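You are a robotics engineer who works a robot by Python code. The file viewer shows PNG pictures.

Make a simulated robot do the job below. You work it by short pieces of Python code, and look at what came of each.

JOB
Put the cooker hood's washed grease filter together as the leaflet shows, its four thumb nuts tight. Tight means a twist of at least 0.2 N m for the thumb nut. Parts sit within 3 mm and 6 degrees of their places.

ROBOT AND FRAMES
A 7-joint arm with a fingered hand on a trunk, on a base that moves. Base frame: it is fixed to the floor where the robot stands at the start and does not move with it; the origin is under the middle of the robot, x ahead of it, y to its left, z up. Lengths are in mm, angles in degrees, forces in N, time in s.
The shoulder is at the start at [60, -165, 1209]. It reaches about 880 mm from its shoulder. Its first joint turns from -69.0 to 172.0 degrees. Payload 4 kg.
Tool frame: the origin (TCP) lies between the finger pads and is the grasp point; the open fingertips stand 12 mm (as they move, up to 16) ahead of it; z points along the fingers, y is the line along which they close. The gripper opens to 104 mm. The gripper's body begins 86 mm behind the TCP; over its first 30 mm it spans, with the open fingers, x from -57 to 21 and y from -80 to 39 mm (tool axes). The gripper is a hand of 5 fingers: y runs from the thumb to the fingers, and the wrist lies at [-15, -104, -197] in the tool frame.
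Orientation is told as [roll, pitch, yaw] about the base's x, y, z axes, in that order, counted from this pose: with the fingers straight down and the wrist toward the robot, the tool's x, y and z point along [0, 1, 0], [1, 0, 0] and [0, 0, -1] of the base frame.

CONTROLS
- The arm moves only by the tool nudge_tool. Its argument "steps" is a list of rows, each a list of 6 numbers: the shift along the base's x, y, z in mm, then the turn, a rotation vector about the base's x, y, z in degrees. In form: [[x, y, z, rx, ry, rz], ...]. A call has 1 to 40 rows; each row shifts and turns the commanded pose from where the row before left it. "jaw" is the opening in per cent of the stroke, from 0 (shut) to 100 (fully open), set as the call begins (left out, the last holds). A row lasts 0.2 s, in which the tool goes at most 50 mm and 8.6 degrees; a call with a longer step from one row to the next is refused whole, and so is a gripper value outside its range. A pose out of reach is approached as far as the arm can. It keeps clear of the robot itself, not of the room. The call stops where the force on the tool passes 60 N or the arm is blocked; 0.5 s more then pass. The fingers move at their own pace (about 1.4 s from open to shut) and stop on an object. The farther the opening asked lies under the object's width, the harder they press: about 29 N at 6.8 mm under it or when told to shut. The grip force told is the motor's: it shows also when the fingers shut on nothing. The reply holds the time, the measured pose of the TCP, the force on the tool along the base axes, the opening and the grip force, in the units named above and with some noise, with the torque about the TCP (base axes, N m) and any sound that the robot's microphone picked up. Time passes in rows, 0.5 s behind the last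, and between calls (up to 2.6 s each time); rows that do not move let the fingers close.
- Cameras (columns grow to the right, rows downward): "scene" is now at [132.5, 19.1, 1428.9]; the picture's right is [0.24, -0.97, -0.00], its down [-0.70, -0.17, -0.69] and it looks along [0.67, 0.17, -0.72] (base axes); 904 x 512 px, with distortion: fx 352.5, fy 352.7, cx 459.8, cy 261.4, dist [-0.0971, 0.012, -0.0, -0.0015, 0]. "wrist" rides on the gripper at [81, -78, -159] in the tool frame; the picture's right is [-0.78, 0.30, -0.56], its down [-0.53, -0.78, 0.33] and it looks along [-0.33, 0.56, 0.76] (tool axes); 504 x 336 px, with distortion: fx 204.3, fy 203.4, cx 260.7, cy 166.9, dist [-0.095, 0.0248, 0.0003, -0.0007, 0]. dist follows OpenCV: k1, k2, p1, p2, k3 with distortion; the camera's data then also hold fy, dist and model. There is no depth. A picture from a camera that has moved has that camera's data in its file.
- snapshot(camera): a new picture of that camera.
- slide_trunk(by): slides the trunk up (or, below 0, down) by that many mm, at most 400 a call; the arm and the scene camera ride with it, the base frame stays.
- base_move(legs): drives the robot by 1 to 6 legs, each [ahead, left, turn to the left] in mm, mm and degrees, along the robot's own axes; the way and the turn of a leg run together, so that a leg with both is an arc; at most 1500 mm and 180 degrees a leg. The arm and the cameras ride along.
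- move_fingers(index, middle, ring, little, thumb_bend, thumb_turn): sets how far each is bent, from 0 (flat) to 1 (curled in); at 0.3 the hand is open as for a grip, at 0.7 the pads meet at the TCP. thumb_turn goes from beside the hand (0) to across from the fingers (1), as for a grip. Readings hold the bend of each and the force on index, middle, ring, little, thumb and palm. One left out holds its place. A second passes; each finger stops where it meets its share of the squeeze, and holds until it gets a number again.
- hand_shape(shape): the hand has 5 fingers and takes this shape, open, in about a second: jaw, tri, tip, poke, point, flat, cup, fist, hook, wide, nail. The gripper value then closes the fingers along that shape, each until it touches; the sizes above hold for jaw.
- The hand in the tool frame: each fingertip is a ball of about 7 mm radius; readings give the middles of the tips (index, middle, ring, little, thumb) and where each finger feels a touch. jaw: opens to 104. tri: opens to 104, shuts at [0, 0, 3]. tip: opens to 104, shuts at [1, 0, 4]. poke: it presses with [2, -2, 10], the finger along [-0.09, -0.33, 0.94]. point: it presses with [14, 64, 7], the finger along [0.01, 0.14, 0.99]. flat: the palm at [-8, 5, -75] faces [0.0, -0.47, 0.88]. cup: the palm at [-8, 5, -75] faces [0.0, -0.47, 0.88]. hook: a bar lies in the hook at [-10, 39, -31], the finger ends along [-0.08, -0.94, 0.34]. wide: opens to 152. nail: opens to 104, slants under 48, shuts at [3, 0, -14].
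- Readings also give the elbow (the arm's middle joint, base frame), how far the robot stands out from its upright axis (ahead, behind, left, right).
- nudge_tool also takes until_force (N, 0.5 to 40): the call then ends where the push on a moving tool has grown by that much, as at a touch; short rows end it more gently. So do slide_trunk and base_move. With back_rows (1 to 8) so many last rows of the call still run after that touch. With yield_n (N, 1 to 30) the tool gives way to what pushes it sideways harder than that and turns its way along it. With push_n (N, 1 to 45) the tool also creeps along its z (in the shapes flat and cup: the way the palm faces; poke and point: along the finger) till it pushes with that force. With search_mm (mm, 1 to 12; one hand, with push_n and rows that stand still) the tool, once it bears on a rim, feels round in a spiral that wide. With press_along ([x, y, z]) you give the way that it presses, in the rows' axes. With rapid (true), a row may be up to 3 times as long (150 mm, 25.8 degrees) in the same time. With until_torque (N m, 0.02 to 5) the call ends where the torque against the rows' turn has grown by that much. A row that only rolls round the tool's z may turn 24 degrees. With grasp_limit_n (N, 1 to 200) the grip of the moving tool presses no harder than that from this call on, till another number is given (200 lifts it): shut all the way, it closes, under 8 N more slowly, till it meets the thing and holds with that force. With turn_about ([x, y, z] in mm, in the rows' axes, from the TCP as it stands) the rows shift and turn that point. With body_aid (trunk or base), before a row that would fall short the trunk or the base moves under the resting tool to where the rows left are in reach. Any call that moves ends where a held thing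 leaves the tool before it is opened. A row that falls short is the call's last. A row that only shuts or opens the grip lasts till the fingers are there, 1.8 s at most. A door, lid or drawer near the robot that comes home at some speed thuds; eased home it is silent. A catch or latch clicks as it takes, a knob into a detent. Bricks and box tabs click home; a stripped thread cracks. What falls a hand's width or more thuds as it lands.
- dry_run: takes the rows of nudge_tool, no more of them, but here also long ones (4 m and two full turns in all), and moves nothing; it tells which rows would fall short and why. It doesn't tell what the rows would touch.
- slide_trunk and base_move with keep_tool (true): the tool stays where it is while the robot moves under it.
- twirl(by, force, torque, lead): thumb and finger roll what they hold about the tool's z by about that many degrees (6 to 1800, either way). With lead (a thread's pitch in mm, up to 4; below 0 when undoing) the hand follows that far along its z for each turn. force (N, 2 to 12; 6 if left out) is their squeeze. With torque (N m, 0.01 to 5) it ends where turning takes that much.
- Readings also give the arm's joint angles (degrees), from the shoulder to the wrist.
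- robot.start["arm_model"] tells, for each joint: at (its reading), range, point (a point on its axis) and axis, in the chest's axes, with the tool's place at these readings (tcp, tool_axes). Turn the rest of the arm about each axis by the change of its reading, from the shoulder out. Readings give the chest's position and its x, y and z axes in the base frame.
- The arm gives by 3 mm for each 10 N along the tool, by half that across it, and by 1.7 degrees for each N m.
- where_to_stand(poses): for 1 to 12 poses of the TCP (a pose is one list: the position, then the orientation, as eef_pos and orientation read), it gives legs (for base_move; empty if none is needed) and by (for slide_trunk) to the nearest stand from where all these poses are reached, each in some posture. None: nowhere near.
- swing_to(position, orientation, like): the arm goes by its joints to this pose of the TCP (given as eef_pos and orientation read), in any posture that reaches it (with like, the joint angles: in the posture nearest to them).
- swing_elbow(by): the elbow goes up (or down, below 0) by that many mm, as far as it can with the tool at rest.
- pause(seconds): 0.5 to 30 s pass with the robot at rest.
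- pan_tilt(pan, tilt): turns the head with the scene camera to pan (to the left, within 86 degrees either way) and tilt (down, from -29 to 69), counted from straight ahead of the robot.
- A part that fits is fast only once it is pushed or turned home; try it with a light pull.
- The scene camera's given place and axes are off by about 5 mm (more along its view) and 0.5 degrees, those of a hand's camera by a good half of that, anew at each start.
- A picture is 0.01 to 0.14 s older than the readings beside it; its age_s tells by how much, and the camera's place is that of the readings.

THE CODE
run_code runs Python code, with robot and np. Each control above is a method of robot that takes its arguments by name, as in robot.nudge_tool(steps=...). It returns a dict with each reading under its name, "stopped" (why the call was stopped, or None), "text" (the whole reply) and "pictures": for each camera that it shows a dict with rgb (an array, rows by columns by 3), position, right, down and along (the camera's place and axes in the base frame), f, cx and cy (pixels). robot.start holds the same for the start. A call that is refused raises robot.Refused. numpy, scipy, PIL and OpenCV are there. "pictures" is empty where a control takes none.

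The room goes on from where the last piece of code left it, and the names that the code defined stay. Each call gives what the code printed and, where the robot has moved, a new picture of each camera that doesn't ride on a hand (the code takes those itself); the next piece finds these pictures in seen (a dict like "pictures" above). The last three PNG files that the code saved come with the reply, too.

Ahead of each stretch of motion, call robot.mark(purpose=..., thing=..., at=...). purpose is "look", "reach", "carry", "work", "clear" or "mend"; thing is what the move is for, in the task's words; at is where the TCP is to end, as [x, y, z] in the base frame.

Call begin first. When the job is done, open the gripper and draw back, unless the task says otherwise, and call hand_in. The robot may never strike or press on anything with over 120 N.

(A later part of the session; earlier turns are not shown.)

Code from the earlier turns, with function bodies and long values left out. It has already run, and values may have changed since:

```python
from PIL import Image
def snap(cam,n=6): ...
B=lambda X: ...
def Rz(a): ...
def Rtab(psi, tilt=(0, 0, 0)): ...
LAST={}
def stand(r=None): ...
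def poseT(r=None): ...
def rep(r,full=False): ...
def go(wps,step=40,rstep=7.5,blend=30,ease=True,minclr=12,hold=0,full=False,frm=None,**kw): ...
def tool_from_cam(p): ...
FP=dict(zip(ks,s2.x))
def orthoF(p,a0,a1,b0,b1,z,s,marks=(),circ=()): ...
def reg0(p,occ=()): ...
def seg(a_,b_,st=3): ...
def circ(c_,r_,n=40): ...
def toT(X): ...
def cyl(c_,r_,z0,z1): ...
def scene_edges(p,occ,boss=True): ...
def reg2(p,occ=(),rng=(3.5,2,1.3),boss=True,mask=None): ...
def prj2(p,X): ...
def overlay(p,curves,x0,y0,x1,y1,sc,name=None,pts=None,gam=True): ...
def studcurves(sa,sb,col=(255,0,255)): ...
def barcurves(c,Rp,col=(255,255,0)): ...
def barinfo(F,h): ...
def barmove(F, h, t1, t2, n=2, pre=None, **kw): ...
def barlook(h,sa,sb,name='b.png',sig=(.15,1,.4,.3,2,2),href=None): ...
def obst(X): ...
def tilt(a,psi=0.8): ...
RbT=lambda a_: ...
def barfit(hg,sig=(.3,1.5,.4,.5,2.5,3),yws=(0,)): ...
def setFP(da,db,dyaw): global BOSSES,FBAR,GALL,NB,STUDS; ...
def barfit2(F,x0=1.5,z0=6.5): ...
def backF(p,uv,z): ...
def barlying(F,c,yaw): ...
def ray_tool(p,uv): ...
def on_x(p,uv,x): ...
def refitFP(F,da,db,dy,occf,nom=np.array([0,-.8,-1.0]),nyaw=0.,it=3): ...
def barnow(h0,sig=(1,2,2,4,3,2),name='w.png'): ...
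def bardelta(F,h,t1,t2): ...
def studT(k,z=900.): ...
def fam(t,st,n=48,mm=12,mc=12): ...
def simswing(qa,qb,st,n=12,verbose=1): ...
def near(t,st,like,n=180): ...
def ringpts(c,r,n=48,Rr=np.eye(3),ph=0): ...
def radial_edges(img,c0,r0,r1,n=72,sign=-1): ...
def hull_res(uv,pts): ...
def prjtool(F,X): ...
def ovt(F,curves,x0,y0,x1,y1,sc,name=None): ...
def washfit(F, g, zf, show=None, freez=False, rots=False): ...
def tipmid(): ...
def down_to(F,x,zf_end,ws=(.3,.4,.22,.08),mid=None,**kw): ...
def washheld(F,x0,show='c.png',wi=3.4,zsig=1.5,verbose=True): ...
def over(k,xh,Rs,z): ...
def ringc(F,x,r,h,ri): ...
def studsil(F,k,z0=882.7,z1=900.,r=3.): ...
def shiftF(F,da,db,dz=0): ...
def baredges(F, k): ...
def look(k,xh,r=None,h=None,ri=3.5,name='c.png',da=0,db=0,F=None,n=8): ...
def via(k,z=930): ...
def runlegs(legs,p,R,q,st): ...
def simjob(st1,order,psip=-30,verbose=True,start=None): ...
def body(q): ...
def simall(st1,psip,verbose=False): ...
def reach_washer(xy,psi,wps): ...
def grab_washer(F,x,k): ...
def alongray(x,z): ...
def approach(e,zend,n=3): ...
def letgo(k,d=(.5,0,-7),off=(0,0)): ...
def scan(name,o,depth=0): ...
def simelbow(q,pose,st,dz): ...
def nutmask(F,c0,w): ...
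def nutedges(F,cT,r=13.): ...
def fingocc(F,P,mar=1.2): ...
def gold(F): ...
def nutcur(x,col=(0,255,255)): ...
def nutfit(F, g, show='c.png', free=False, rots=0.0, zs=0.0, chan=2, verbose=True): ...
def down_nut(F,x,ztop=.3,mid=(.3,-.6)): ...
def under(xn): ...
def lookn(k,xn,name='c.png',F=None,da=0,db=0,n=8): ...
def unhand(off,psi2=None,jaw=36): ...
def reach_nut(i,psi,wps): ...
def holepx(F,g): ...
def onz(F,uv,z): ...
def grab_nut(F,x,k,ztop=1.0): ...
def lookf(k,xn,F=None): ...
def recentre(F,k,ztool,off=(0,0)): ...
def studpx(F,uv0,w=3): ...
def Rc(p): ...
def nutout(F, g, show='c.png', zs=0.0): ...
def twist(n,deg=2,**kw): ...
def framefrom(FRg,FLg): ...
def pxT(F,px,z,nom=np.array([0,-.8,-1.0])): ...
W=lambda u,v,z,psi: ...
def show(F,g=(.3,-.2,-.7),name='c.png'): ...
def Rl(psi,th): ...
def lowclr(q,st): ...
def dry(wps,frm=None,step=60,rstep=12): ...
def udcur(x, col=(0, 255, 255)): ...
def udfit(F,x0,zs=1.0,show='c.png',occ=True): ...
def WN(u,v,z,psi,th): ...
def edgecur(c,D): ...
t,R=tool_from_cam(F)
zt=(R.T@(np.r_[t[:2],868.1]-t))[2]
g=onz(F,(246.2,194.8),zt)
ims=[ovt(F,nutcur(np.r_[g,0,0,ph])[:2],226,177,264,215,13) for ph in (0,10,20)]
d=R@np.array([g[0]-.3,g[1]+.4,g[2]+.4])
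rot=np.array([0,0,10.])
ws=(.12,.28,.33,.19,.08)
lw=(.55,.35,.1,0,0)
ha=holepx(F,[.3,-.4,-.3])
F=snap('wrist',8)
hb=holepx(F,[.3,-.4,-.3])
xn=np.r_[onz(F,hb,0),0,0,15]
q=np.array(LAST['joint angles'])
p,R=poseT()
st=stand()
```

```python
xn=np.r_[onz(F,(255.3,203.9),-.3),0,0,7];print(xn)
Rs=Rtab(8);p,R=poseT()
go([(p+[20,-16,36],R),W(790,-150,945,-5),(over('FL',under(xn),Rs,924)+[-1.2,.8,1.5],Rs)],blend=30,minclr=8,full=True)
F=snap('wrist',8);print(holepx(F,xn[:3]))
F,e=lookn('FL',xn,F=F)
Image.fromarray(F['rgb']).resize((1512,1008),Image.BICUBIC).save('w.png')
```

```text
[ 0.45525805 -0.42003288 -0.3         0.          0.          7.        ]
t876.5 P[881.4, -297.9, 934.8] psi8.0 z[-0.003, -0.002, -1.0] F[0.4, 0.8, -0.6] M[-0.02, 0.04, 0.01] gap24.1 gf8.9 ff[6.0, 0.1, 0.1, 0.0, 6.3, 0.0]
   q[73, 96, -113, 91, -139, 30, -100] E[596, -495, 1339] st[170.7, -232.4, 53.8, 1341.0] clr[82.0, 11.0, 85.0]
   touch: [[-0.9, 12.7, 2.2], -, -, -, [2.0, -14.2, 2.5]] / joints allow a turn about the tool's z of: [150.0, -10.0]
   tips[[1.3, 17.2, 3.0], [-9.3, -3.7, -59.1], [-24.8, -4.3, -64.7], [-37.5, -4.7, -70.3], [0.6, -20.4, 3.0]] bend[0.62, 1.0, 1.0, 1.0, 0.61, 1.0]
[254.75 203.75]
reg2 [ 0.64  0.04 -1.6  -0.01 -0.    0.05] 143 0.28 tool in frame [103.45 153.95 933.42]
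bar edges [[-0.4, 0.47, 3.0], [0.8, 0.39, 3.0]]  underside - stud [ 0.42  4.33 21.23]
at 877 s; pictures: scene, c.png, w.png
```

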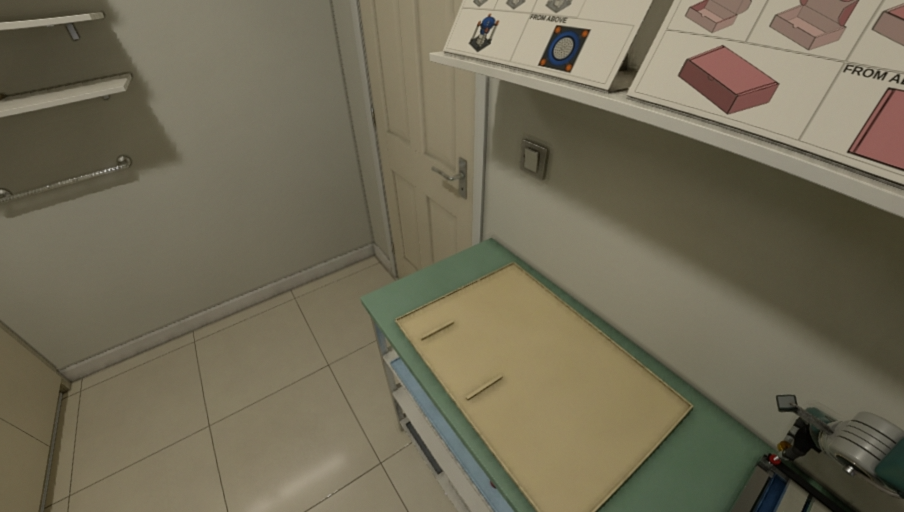

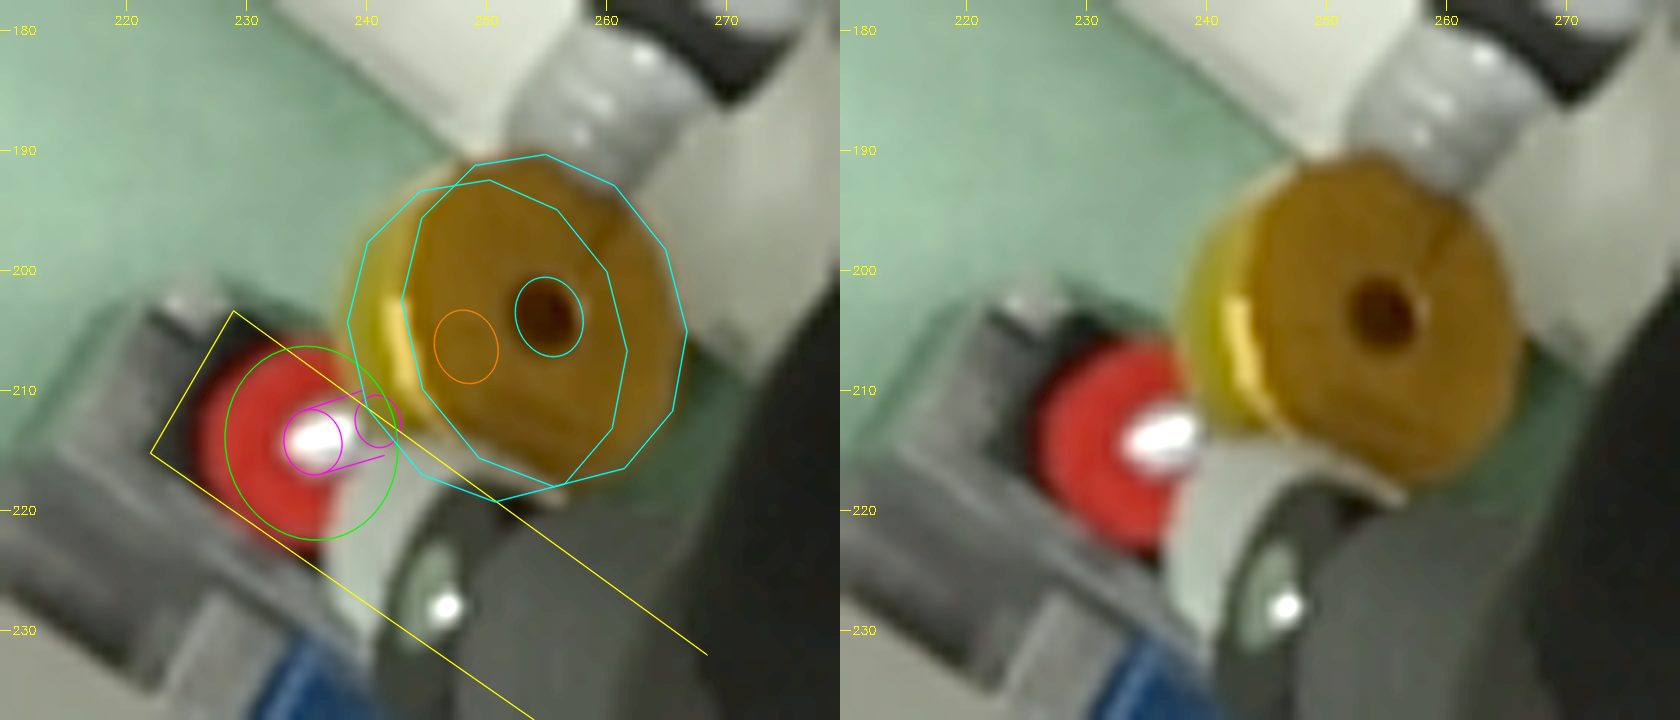

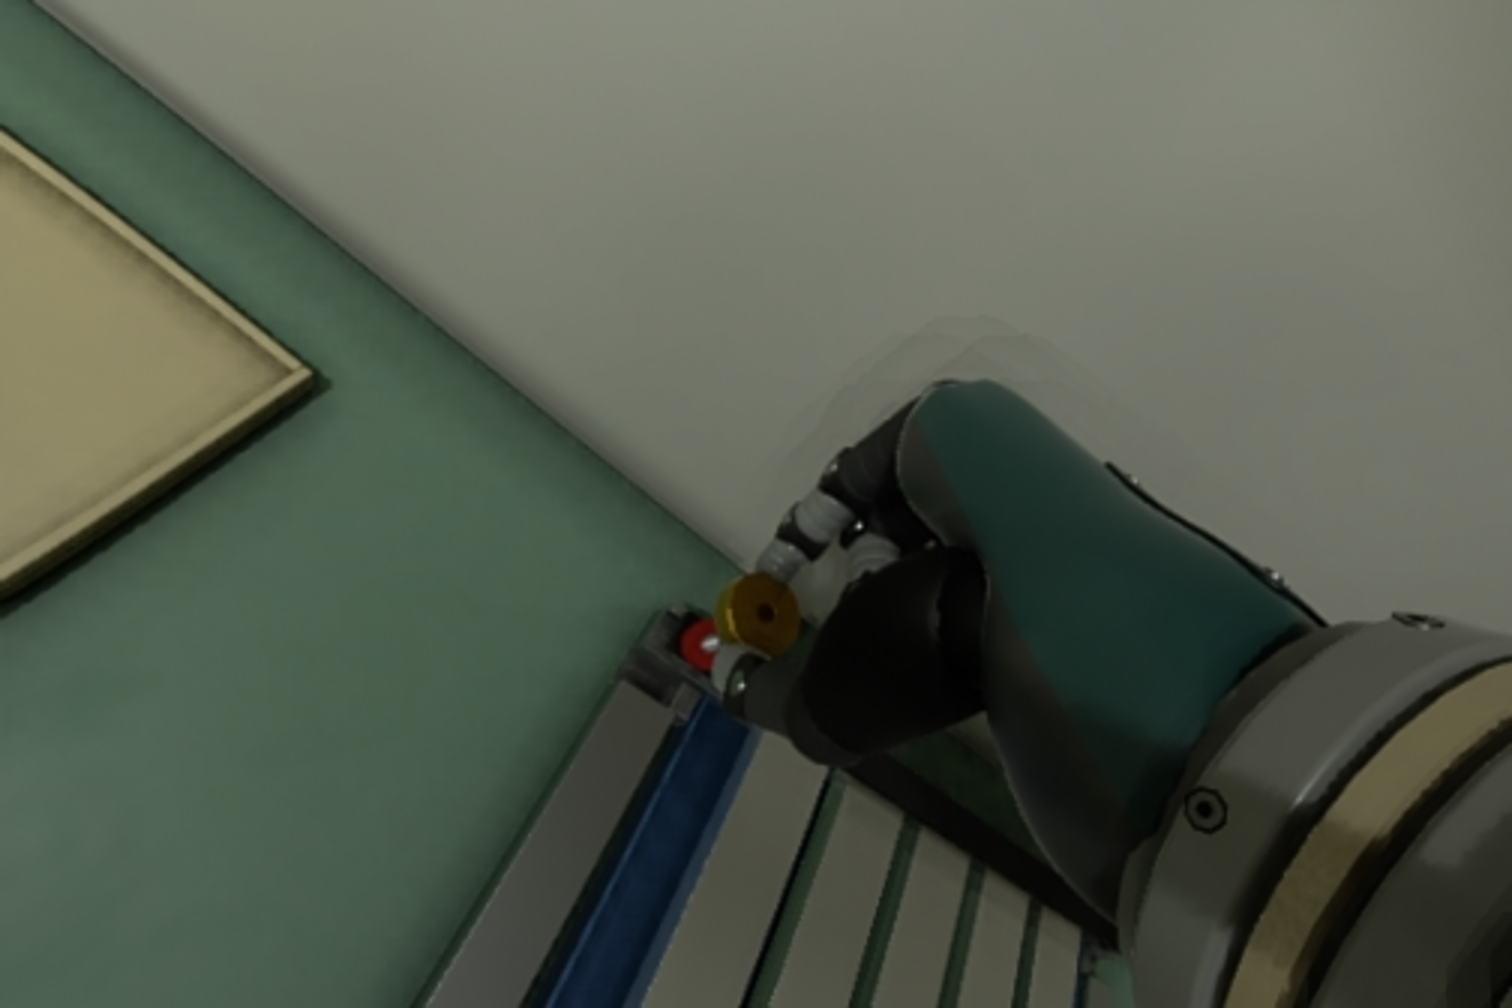

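```python
xn=np.r_[onz(F,(254.9,203.8),0.),0,0,7];F,e=lookn('FL',xn,F=F)
approach(e,4);F,e=lookn('FL',xn);print(holepx(F,xn[:3]))
```

```text
reg2 [ 0.64  0.04 -1.6  -0.01 -0.    0.05] 143 0.28 tool in frame [103.45 153.95 933.42]
bar edges [[-0.4, 0.47, 3.0], [0.8, 0.39, 3.0]]  underside - stud [ 0.42  4.6  20.93]
t877.8 P[880.5, -305.4, 918.2] psi8.0 z[-0.003, -0.002, -1.0] F[-0.0, 0.5, 0.1] M[0.0, 0.0, 0.05] gap24.1 gf7.9 ff[6.0, 0.0, 0.1, 0.0, 6.3, 0.1]
   q[72, 95, -115, 89, -143, 27, -95] E[601, -489, 1337] st[170.7, -232.4, 53.8, 1341.0] clr[75.0, 12.0, 83.0]
   touch: [[-1.6, 13.0, 2.5], -, -, -, [1.9, -14.3, 2.8]] / joints allow a turn about the tool's z of: [150.0, -10.0]
reg2 [ 0.35 -1.42 -1.46 -0.01 -0.    0.02] 123 0.28 tool in frame [103.58 147.13 916.53]
bar edges [[-0.2, 0.49, 3.0], [1.1, 0.23, 7.0]]  underside - stud [ 0.56 -2.19  4.03]
[254.75 203.75]
at 878 s; pictures: scene, c.png
```

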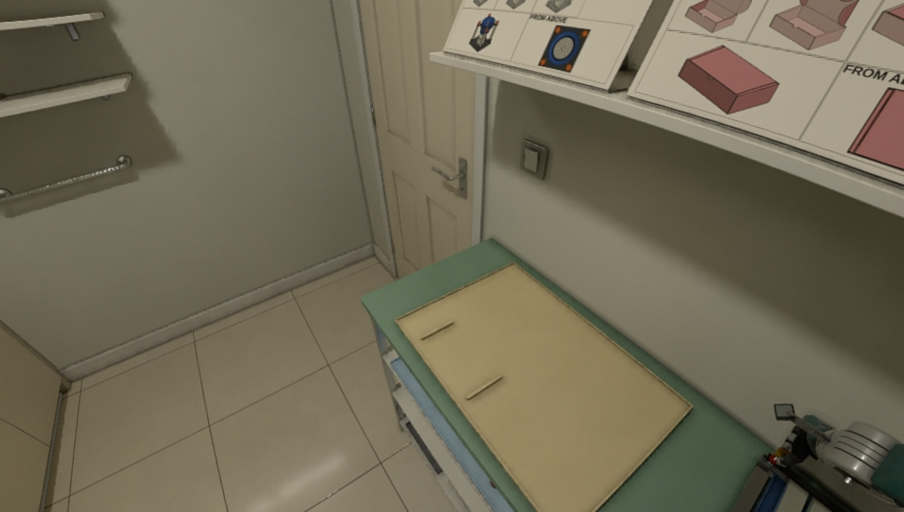

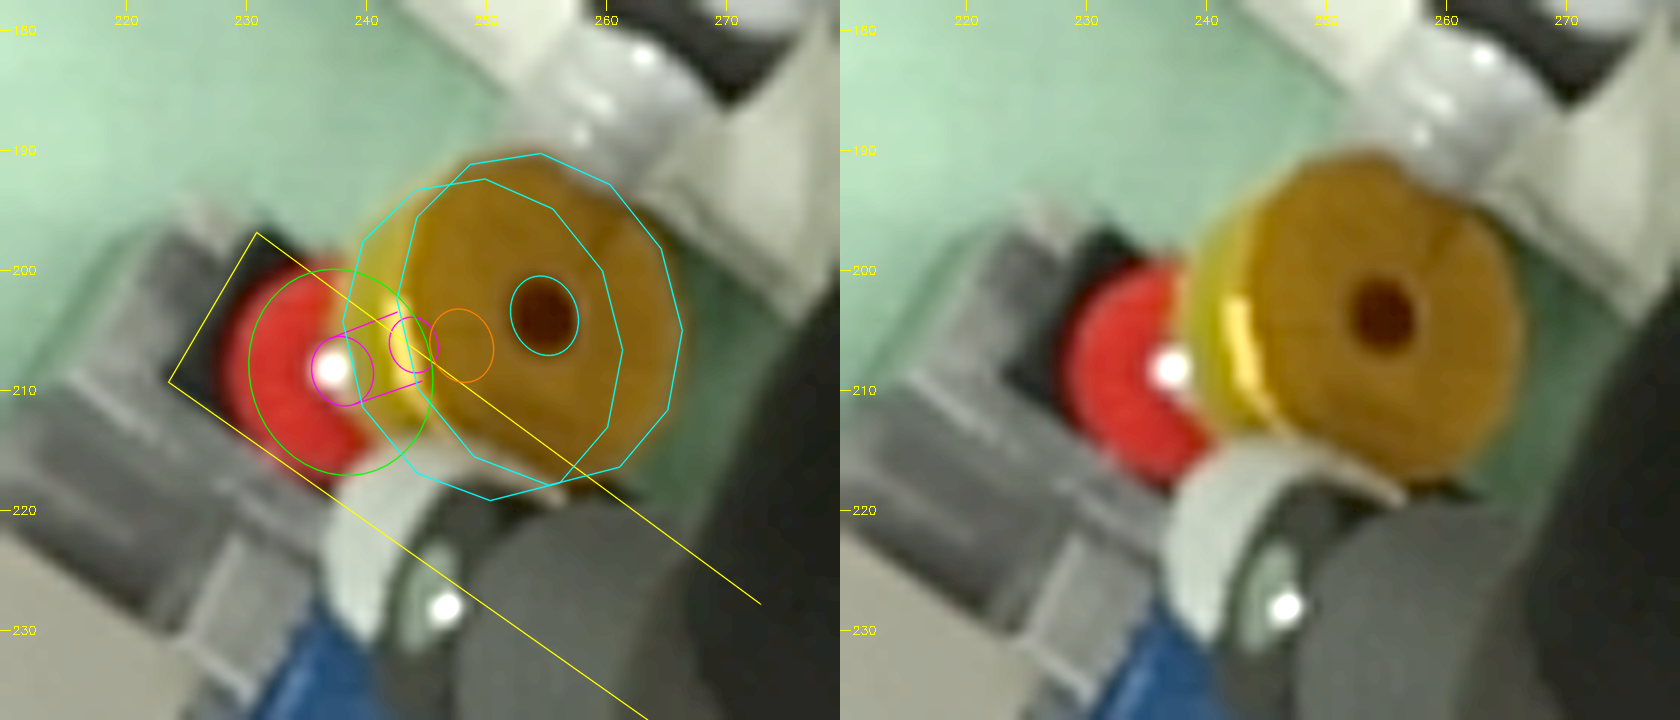

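```python
Rf=Rz(FP['yaw']);d=Rf@np.array([-e[0],-e[1],0])
rows=[np.r_[B(d+[0,0,-.6]),0,0,0].tolist(),[0,0,-.8,0,0,0]]+[[0,0,-1.85,0,0,0]]*7
r=rep(robot.nudge_tool(steps=rows,until_force=2.5),True);F,e=lookn('FL',xn);print(holepx(F,xn[:3]))
```

```text
t880.3 P[879.7, -303.2, 907.3] psi8.0 z[-0.003, -0.002, -1.0] F[-0.9, 0.1, 1.2] M[0.01, -0.01, 0.0] gap22.5 gf7.7 ff[5.9, 0.0, 0.0, 0.0, 6.2, 0.1]
   q[71, 93, -116, 88, -145, 26, -91] E[604, -481, 1335] st[170.4, -232.2, 53.8, 1341.0] clr[72.0, 11.0, 81.0]
   STOP stopped in row 9: the force on the tool changed by as much as was asked; the commanded pose now lies on the row's line, as far along as the tool got
   touch: [[0.0, 12.5, 3.3], -, -, -, [0.8, -13.6, 2.1]] / joints allow a turn about the tool's z of: [140.0, -10.0] / stopped in row 9: the force on the tool changed by as much as was asked; the commanded pose now lies on the row's line, as far along as the tool got
   tips[[0.8, 15.1, 2.8], [-9.3, -3.7, -59.1], [-24.8, -4.3, -64.7], [-37.5, -4.7, -70.3], [0.3, -17.6, 2.1]] bend[0.64, 1.0, 1.0, 1.0, 0.6, 1.0]
reg2 [ 0.03 -1.45 -1.98  0.01  0.    0.04] 102 0.28 tool in frame [102.87 149.85 905.9 ]
bar edges [[-1.2, 0.55, 5.0], [-2.6, 0.01, 7.0]]  underside - stud [-0.15  0.54 -6.6 ]
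[254.65 204.65]
at 880 s; pictures: scene, c.png
```

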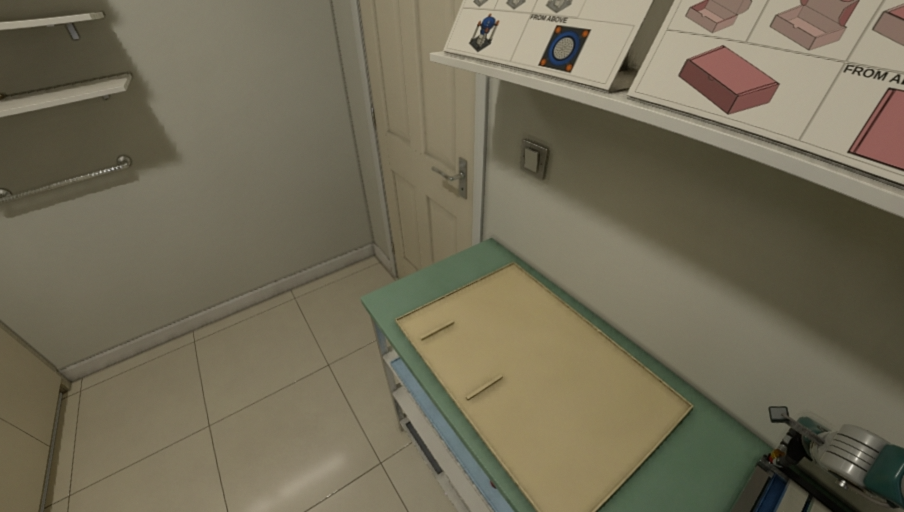

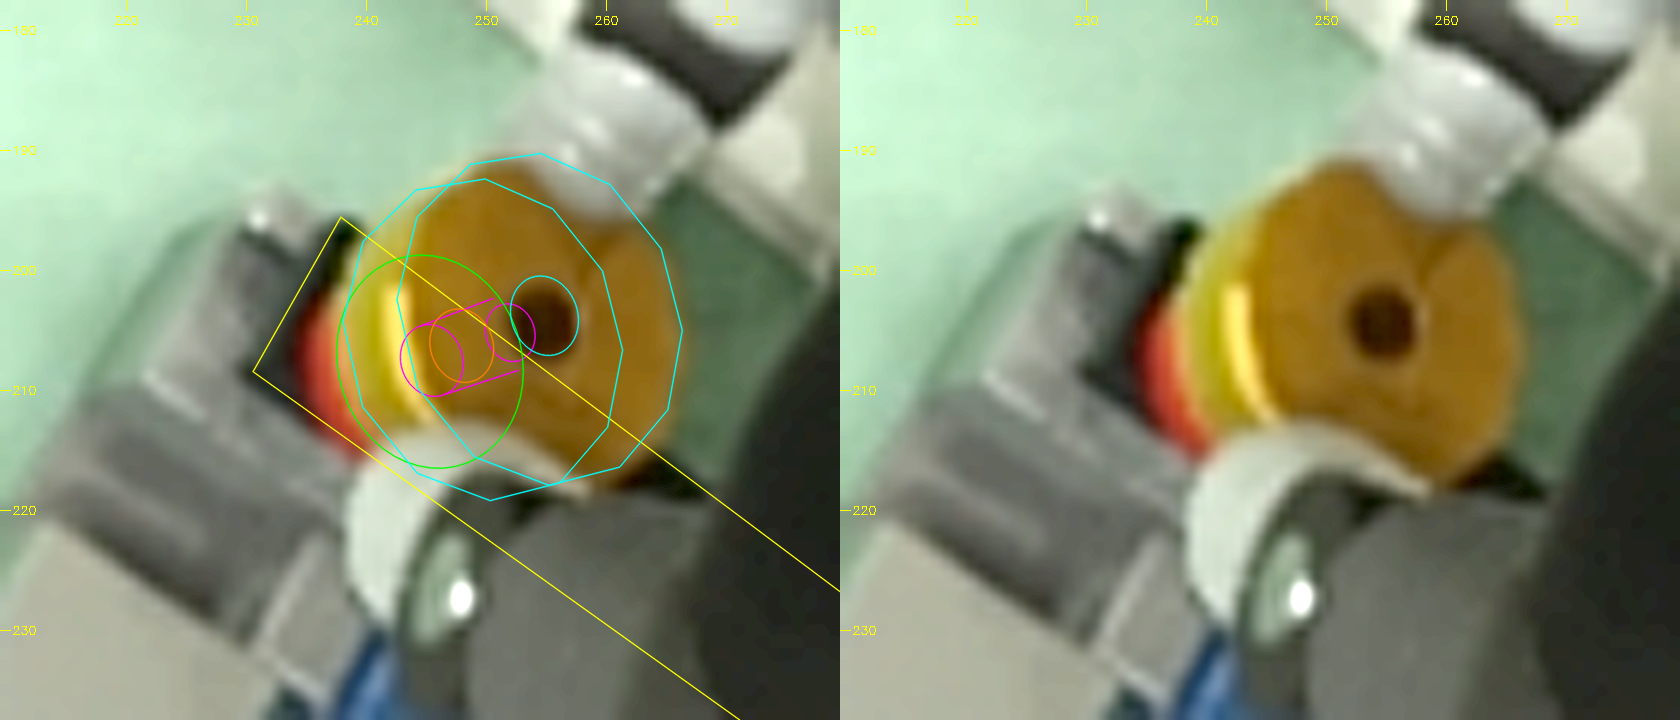

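```python
p,R=poseT();robot.mark(purpose='work',thing='thumb nut',at=B(p+[0,0,-6]).tolist())
r=rep(robot.twirl(by=360,force=7,lead=1.6),True)
F,e=lookn('FL',xn)
```

```text
t898.8 P[880.4, -302.1, 906.4] psi8.0 z[-0.003, -0.002, -1.0] F[-0.3, 0.7, 0.0] M[-0.02, 0.03, 0.02] gap28.7 gf0.0 ff[0.0, 0.1, 0.0, 0.0, 0.1, 0.0]
   q[70, 93, -116, 88, -146, 26, -91] E[608, -484, 1336] st[170.8, -232.3, 53.8, 1341.0] clr[71.0, 11.0, 81.0]
   fingers rolled: 359.0 / strokes: 9
   tips[[8.2, 18.9, 4.5], [-8.2, -2.9, -52.0], [-24.9, -5.0, -59.2], [-35.9, -5.6, -65.5], [-7.2, -20.8, 2.5]] bend[0.61, 0.96, 0.97, 0.99, 0.6, 1.0]
reg2 [ 0.05 -2.34 -1.02 -0.    0.    0.06] 99 0.29 tool in frame [103.19 149.59 904.16]
bar edges [[-0.7, 0.54, 5.0], [-2.0, 0.02, 7.0]]  underside - stud [ 0.15  0.28 -8.34]
at 899 s; pictures: scene, c.png
```

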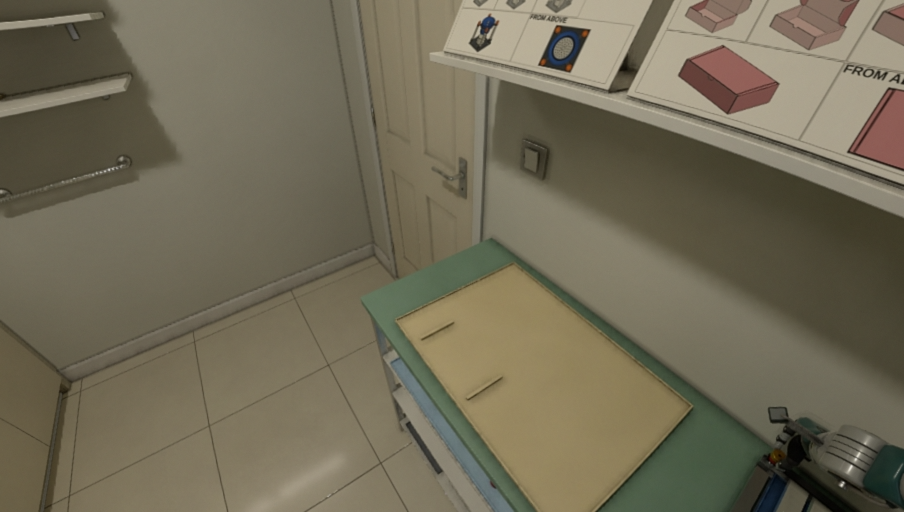

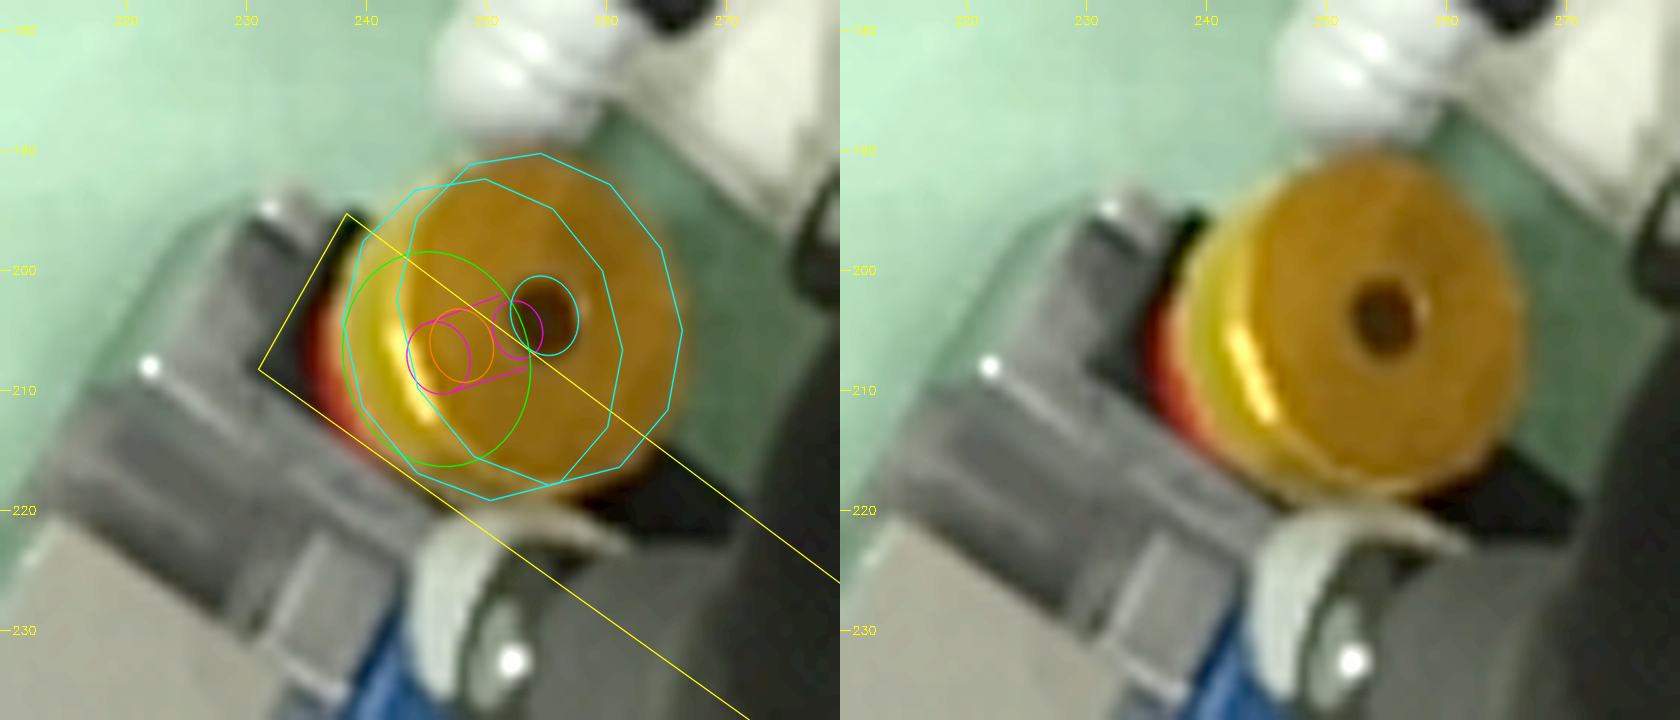

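```python
r=rep(robot.twirl(by=540,force=7,lead=1.8),True)
F,e=lookn('FL',xn);print(holepx(F,xn[:3]))
```

```text
t927.5 P[880.5, -303.2, 902.7] psi8.0 z[-0.003, -0.002, -1.0] F[-1.0, 0.3, -0.3] M[-0.0, -0.01, -0.02] gap24.1 gf0.0 ff[0.0, 0.0, 0.0, 0.0, 0.0, 0.0]
   q[70, 92, -116, 88, -146, 26, -90] E[608, -480, 1336] st[170.8, -232.3, 53.8, 1341.0] clr[71.0, 11.0, 81.0]
   mean force: [-0.86, -0.32, 0.2] / fingers rolled: 541.0 / strokes: 13
   tips[[7.0, 19.1, 5.2], [-8.2, -2.9, -52.0], [-24.6, -6.3, -58.6], [-35.6, -6.5, -65.4], [-7.2, -20.8, 2.5]] bend[0.59, 0.96, 0.97, 0.99, 0.63, 1.0]
reg2 [ 0.   -0.12 -1.59 -0.    0.    0.04] 99 0.28 tool in frame [102.89 149.49 900.98]
bar edges [[-1.2, 0.53, 6.0], [1.0, 0.02, 8.0]]  underside - stud [ -0.16   0.17 -11.52]
[257.25 204.35]
at 928 s; pictures: scene, c.png
```

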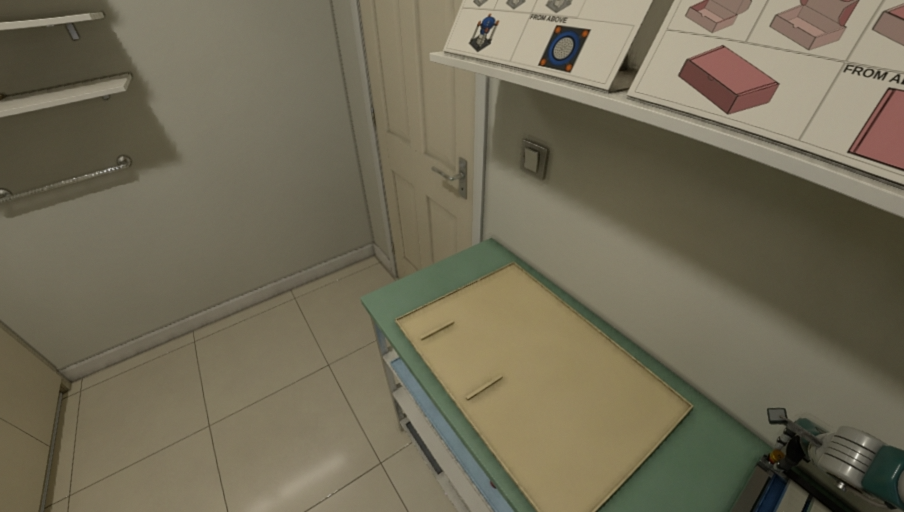

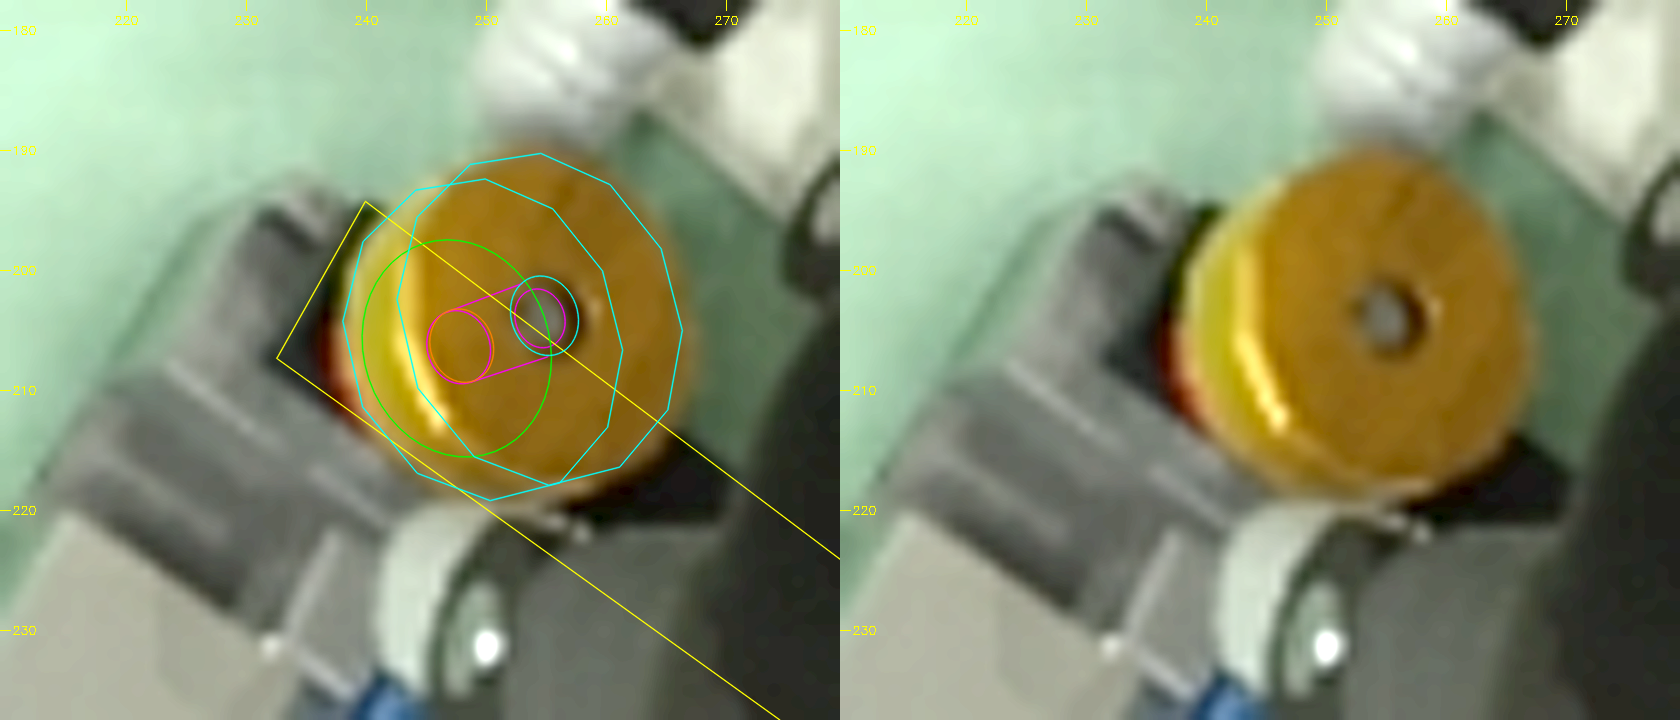

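```python
r=rep(robot.twirl(by=330,force=7,lead=1.6,torque=.05),True)
F,e=lookn('FL',xn)
```

```text
t932.7 P[880.5, -303.5, 902.8] psi8.0 z[-0.003, -0.002, -1.0] F[-0.6, 0.1, -0.1] M[0.02, -0.02, 0.0] gap25.7 gf0.1 ff[0.0, 0.0, 0.1, 0.0, 0.1, 0.1]
   q[70, 92, -116, 88, -146, 26, -90] E[608, -480, 1336] st[170.8, -232.3, 53.8, 1341.0] clr[71.0, 11.0, 81.0]
   STOP the twist at the wrist rose to the torque asked for
   mean force: [-1.26, -0.14, 0.12] / fingers rolled: 35.0 / strokes: 1 / stopped: the twist at the wrist rose to the torque asked for
   tips[[-0.6, 21.3, 5.7], [-9.1, -3.1, -51.3], [-25.4, -6.0, -58.3], [-35.9, -7.0, -64.5], [0.1, -22.9, 2.9]] bend[0.58, 0.95, 0.97, 0.98, 0.59, 1.0]
reg2 [ 0.   -0.12 -1.53 -0.   -0.    0.03] 99 0.27 tool in frame [102.86 149.24 901.05]
bar edges [[-1.1, 0.54, 6.0], [1.0, 0.02, 8.0]]  underside - stud [ -0.19  -0.08 -11.44]
at 933 s; pictures: scene, c.png
```

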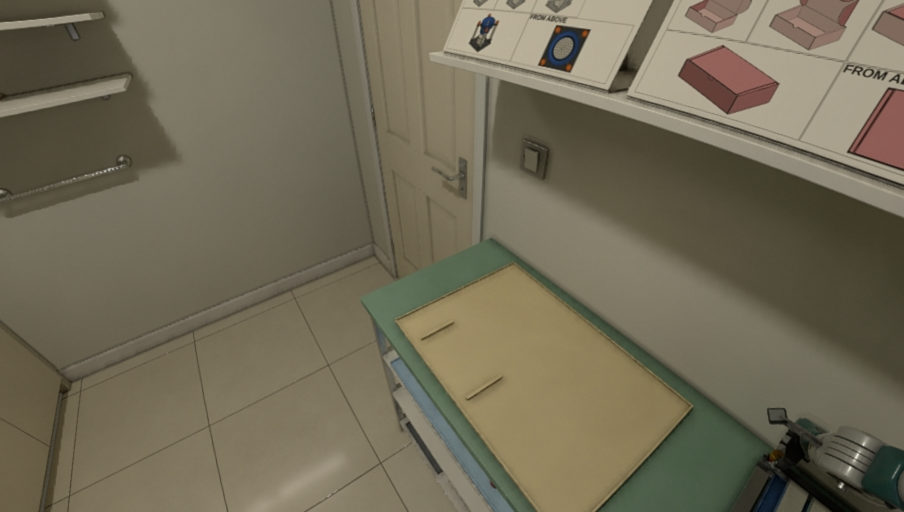

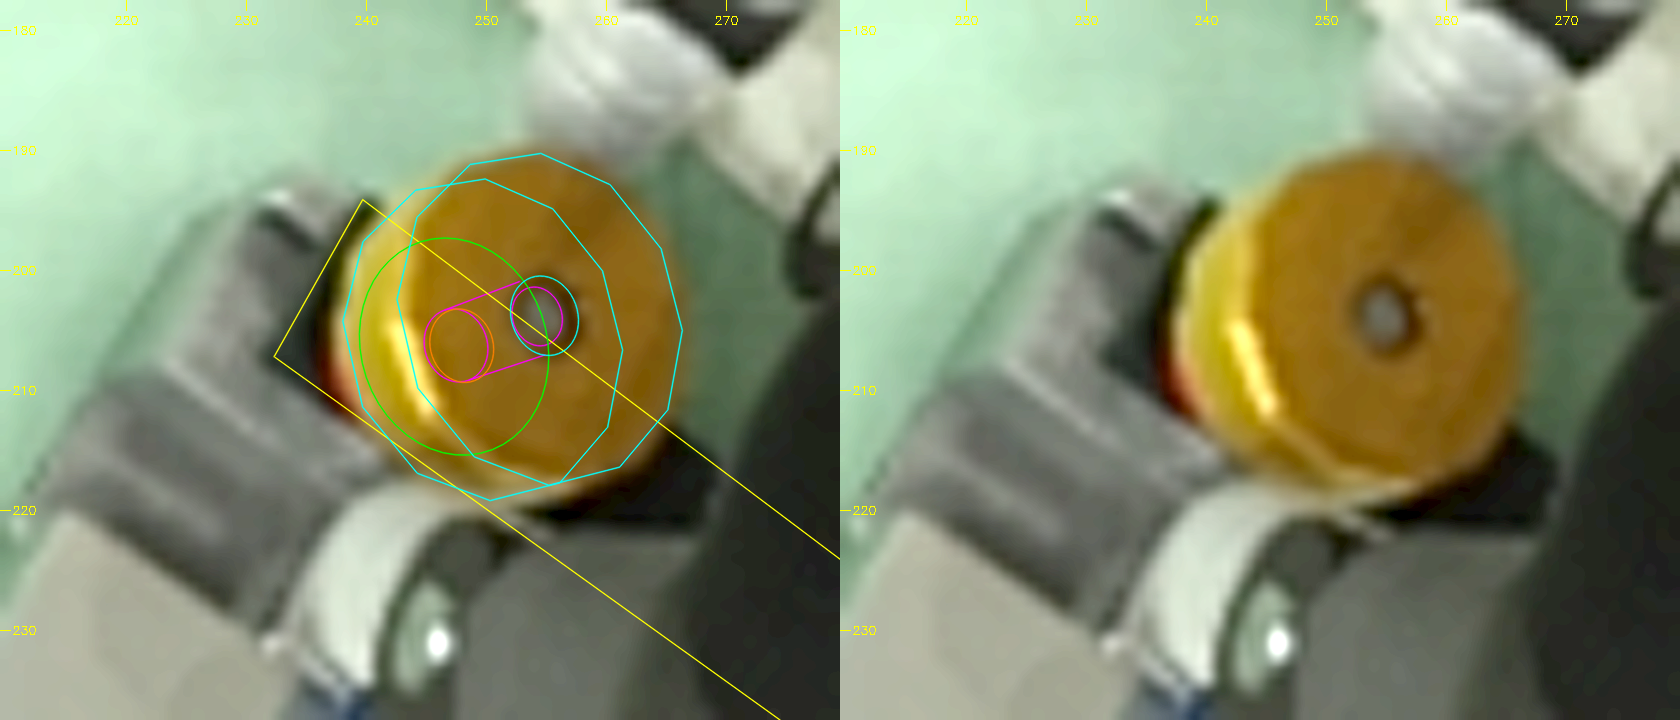

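```python
r=rep(robot.nudge_tool(steps=[[0,0,-1.6,0,0,0],[0]*6,[0]*6],jaw=0,grasp_limit_n=22),True)
F0=snap('wrist',6)
r=twist(20,deg=3,until_torque=.25)
F=snap('wrist',6)
Image.fromarray(np.hstack([ovt(V,[],225,172,290,237,11) for V in (F0,F)])).save('c.png')
```

```text
t933.8 P[880.5, -303.7, 901.9] psi8.1 z[-0.003, -0.002, -1.0] F[0.8, 0.7, 0.1] M[0.03, 0.01, 0.03] gap17.2 gf21.8 ff[22.4, 0.0, 0.0, 0.0, 22.2, 0.0]
   q[70, 92, -117, 87, -147, 26, -89] E[608, -479, 1332] st[170.9, -232.1, 53.8, 1341.0] clr[70.0, 11.0, 80.0]
   mean force: [0.8, 0.29, 0.99] / touch: [[0.0, 11.3, 3.7], -, -, -, [0.1, -14.3, 2.9]] / joints allow a turn about the tool's z of: [140.0, -10.0]
   tips[[-0.2, 15.4, 4.2], [-9.4, -4.1, -52.0], [-24.8, -6.9, -59.1], [-36.3, -7.7, -64.9], [-1.8, -17.4, 3.1]] bend[0.63, 0.96, 0.98, 0.99, 0.62, 1.0]
t938.3 P[880.9, -303.9, 901.0] psi-51.8 z[-0.002, 0.003, -1.0] F[-0.7, -1.0, 2.1] M[0.02, -0.01, 0.14] gap16.1 gf22.1 ff[22.9, 0.1, 0.0, 0.0, 23.1, 0.0]
   q[69, 80, -110, 81, -126, 67, -52] E[644, -418, 1310] st[171.0, -231.9, 53.7, 1341.0] clr[86.0, 13.0, 78.0]
   touch: [[-0.1, 12.1, 4.3], -, -, -, [0.1, -13.5, 2.3]] / joints allow a turn about the tool's z of: [80.0, -70.0]
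   tips[[-0.2, 15.4, 4.2], [-7.9, -2.3, -59.4], [-24.6, -3.5, -65.5], [-36.4, -4.5, -71.5], [-1.2, -18.8, 2.4]] bend[0.63, 1.0, 1.0, 1.0, 0.62, 1.0]
at 938 s; pictures: scene, c.png
```

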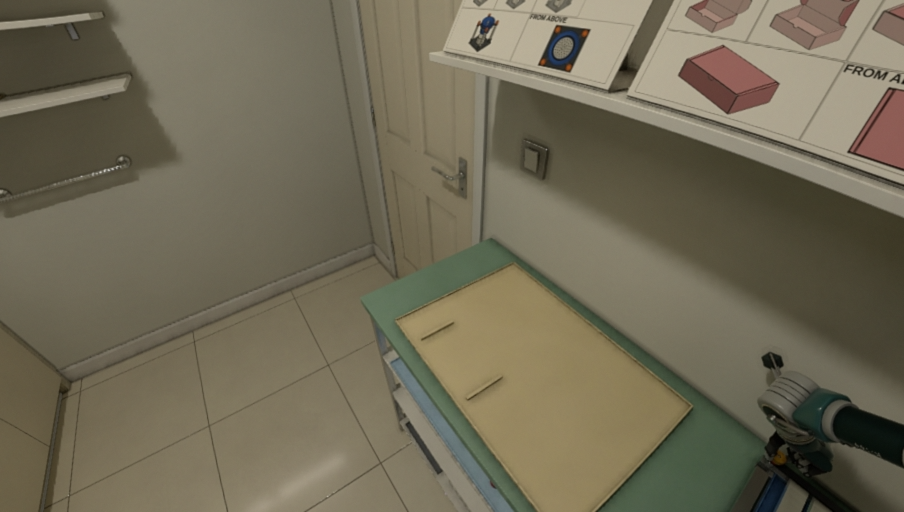

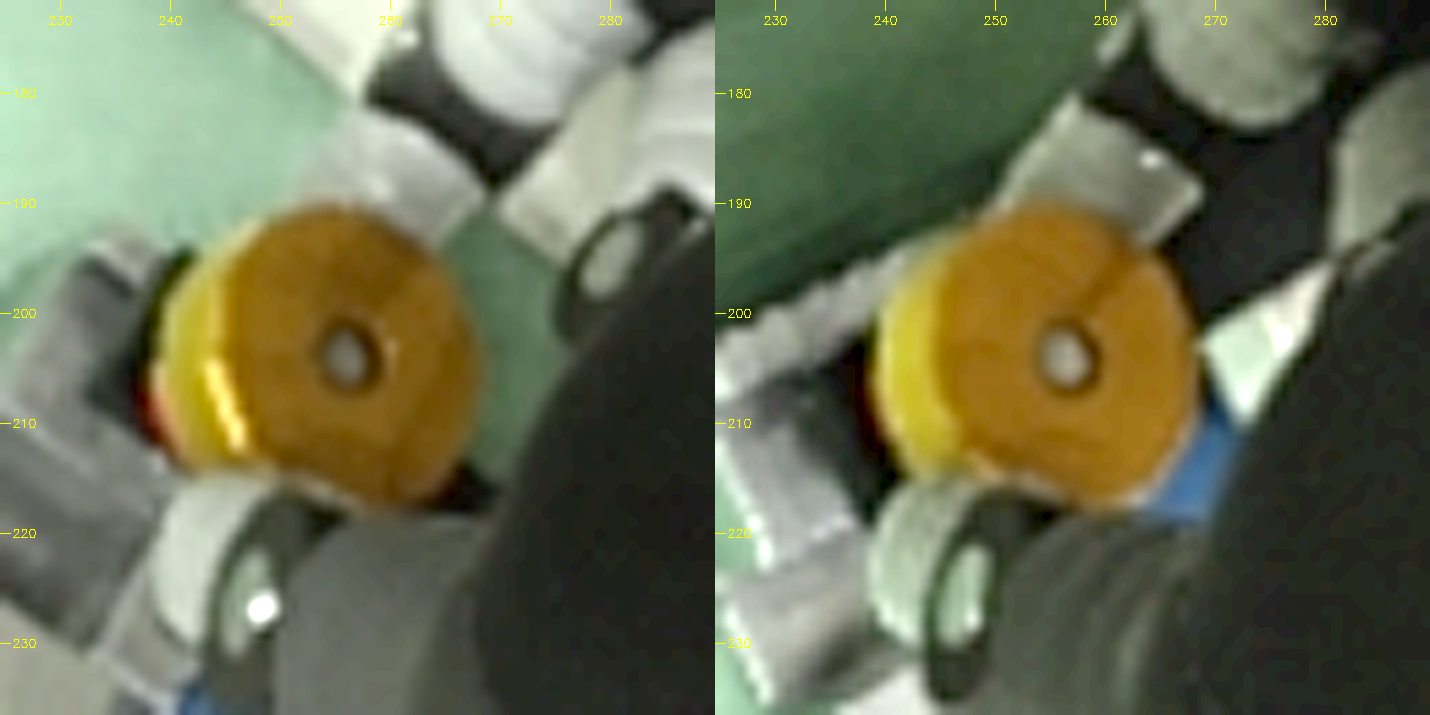

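```python
r=rep(robot.nudge_tool(steps=[[0,0,0,0,0,1.5],[0,0,0,0,0,2.5],[0,0,0,0,0,4]]+[[0,0,0,0,0,8.3]]*6+[[0,0,0,0,0,5],[0,0,0,0,0,2.5]],jaw=34),True) if False else None
rep(robot.nudge_tool(steps=[[0]*6,[0,0,0,0,0,2],[0,0,0,0,0,2.5]],jaw=34))
p,R=poseT();r=rep(robot.nudge_tool(steps=[[0,0,0,0,0,a_] for a_ in (4,8,8.4,8.4,8.4,8.4,8.4,5,2)]),True)
F=snap('wrist',6);show(F)
```

```text
t940.2 P[881.0, -303.9, 900.5] psi-47.7 z[-0.002, -0.006, -1.0] F[-0.2, 0.3, -0.8] M[0.02, -0.02, 0.0] gap34.7 gf0.1 ff[0.0, 0.0, 0.0, 0.0, 0.1, 0.1]
   q[69, 81, -110, 83, -128, 65, -54] E[639, -424, 1309] st[171.6, -231.6, 53.8, 1342.1] clr[84.0, 18.0, 76.0]
   joints allow a turn about the tool's z of: [90.0, -70.0]
t942.4 P[880.3, -305.5, 901.6] psi13.2 z[-0.003, -0.004, -1.0] F[0.6, 0.4, -0.6] M[-0.01, 0.01, -0.01] gap34.7 gf0.1 ff[0.1, 0.0, 0.0, 0.1, 0.1, 0.0]
   q[63, 93, -110, 86, -146, 21, -94] E[608, -479, 1336] st[171.0, -230.9, 53.8, 1342.5] clr[73.0, 12.0, 78.0]
   joints allow a turn about the tool's z of: [150.0, -10.0]
   tips[[0.1, 24.3, 4.2], [-8.9, -3.5, -47.1], [-25.4, -7.2, -55.4], [-36.1, -8.8, -61.0], [0.1, -26.3, 3.3]] bend[0.55, 0.93, 0.95, 0.96, 0.56, 1.0]
at 942 s; pictures: scene, c.png
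```

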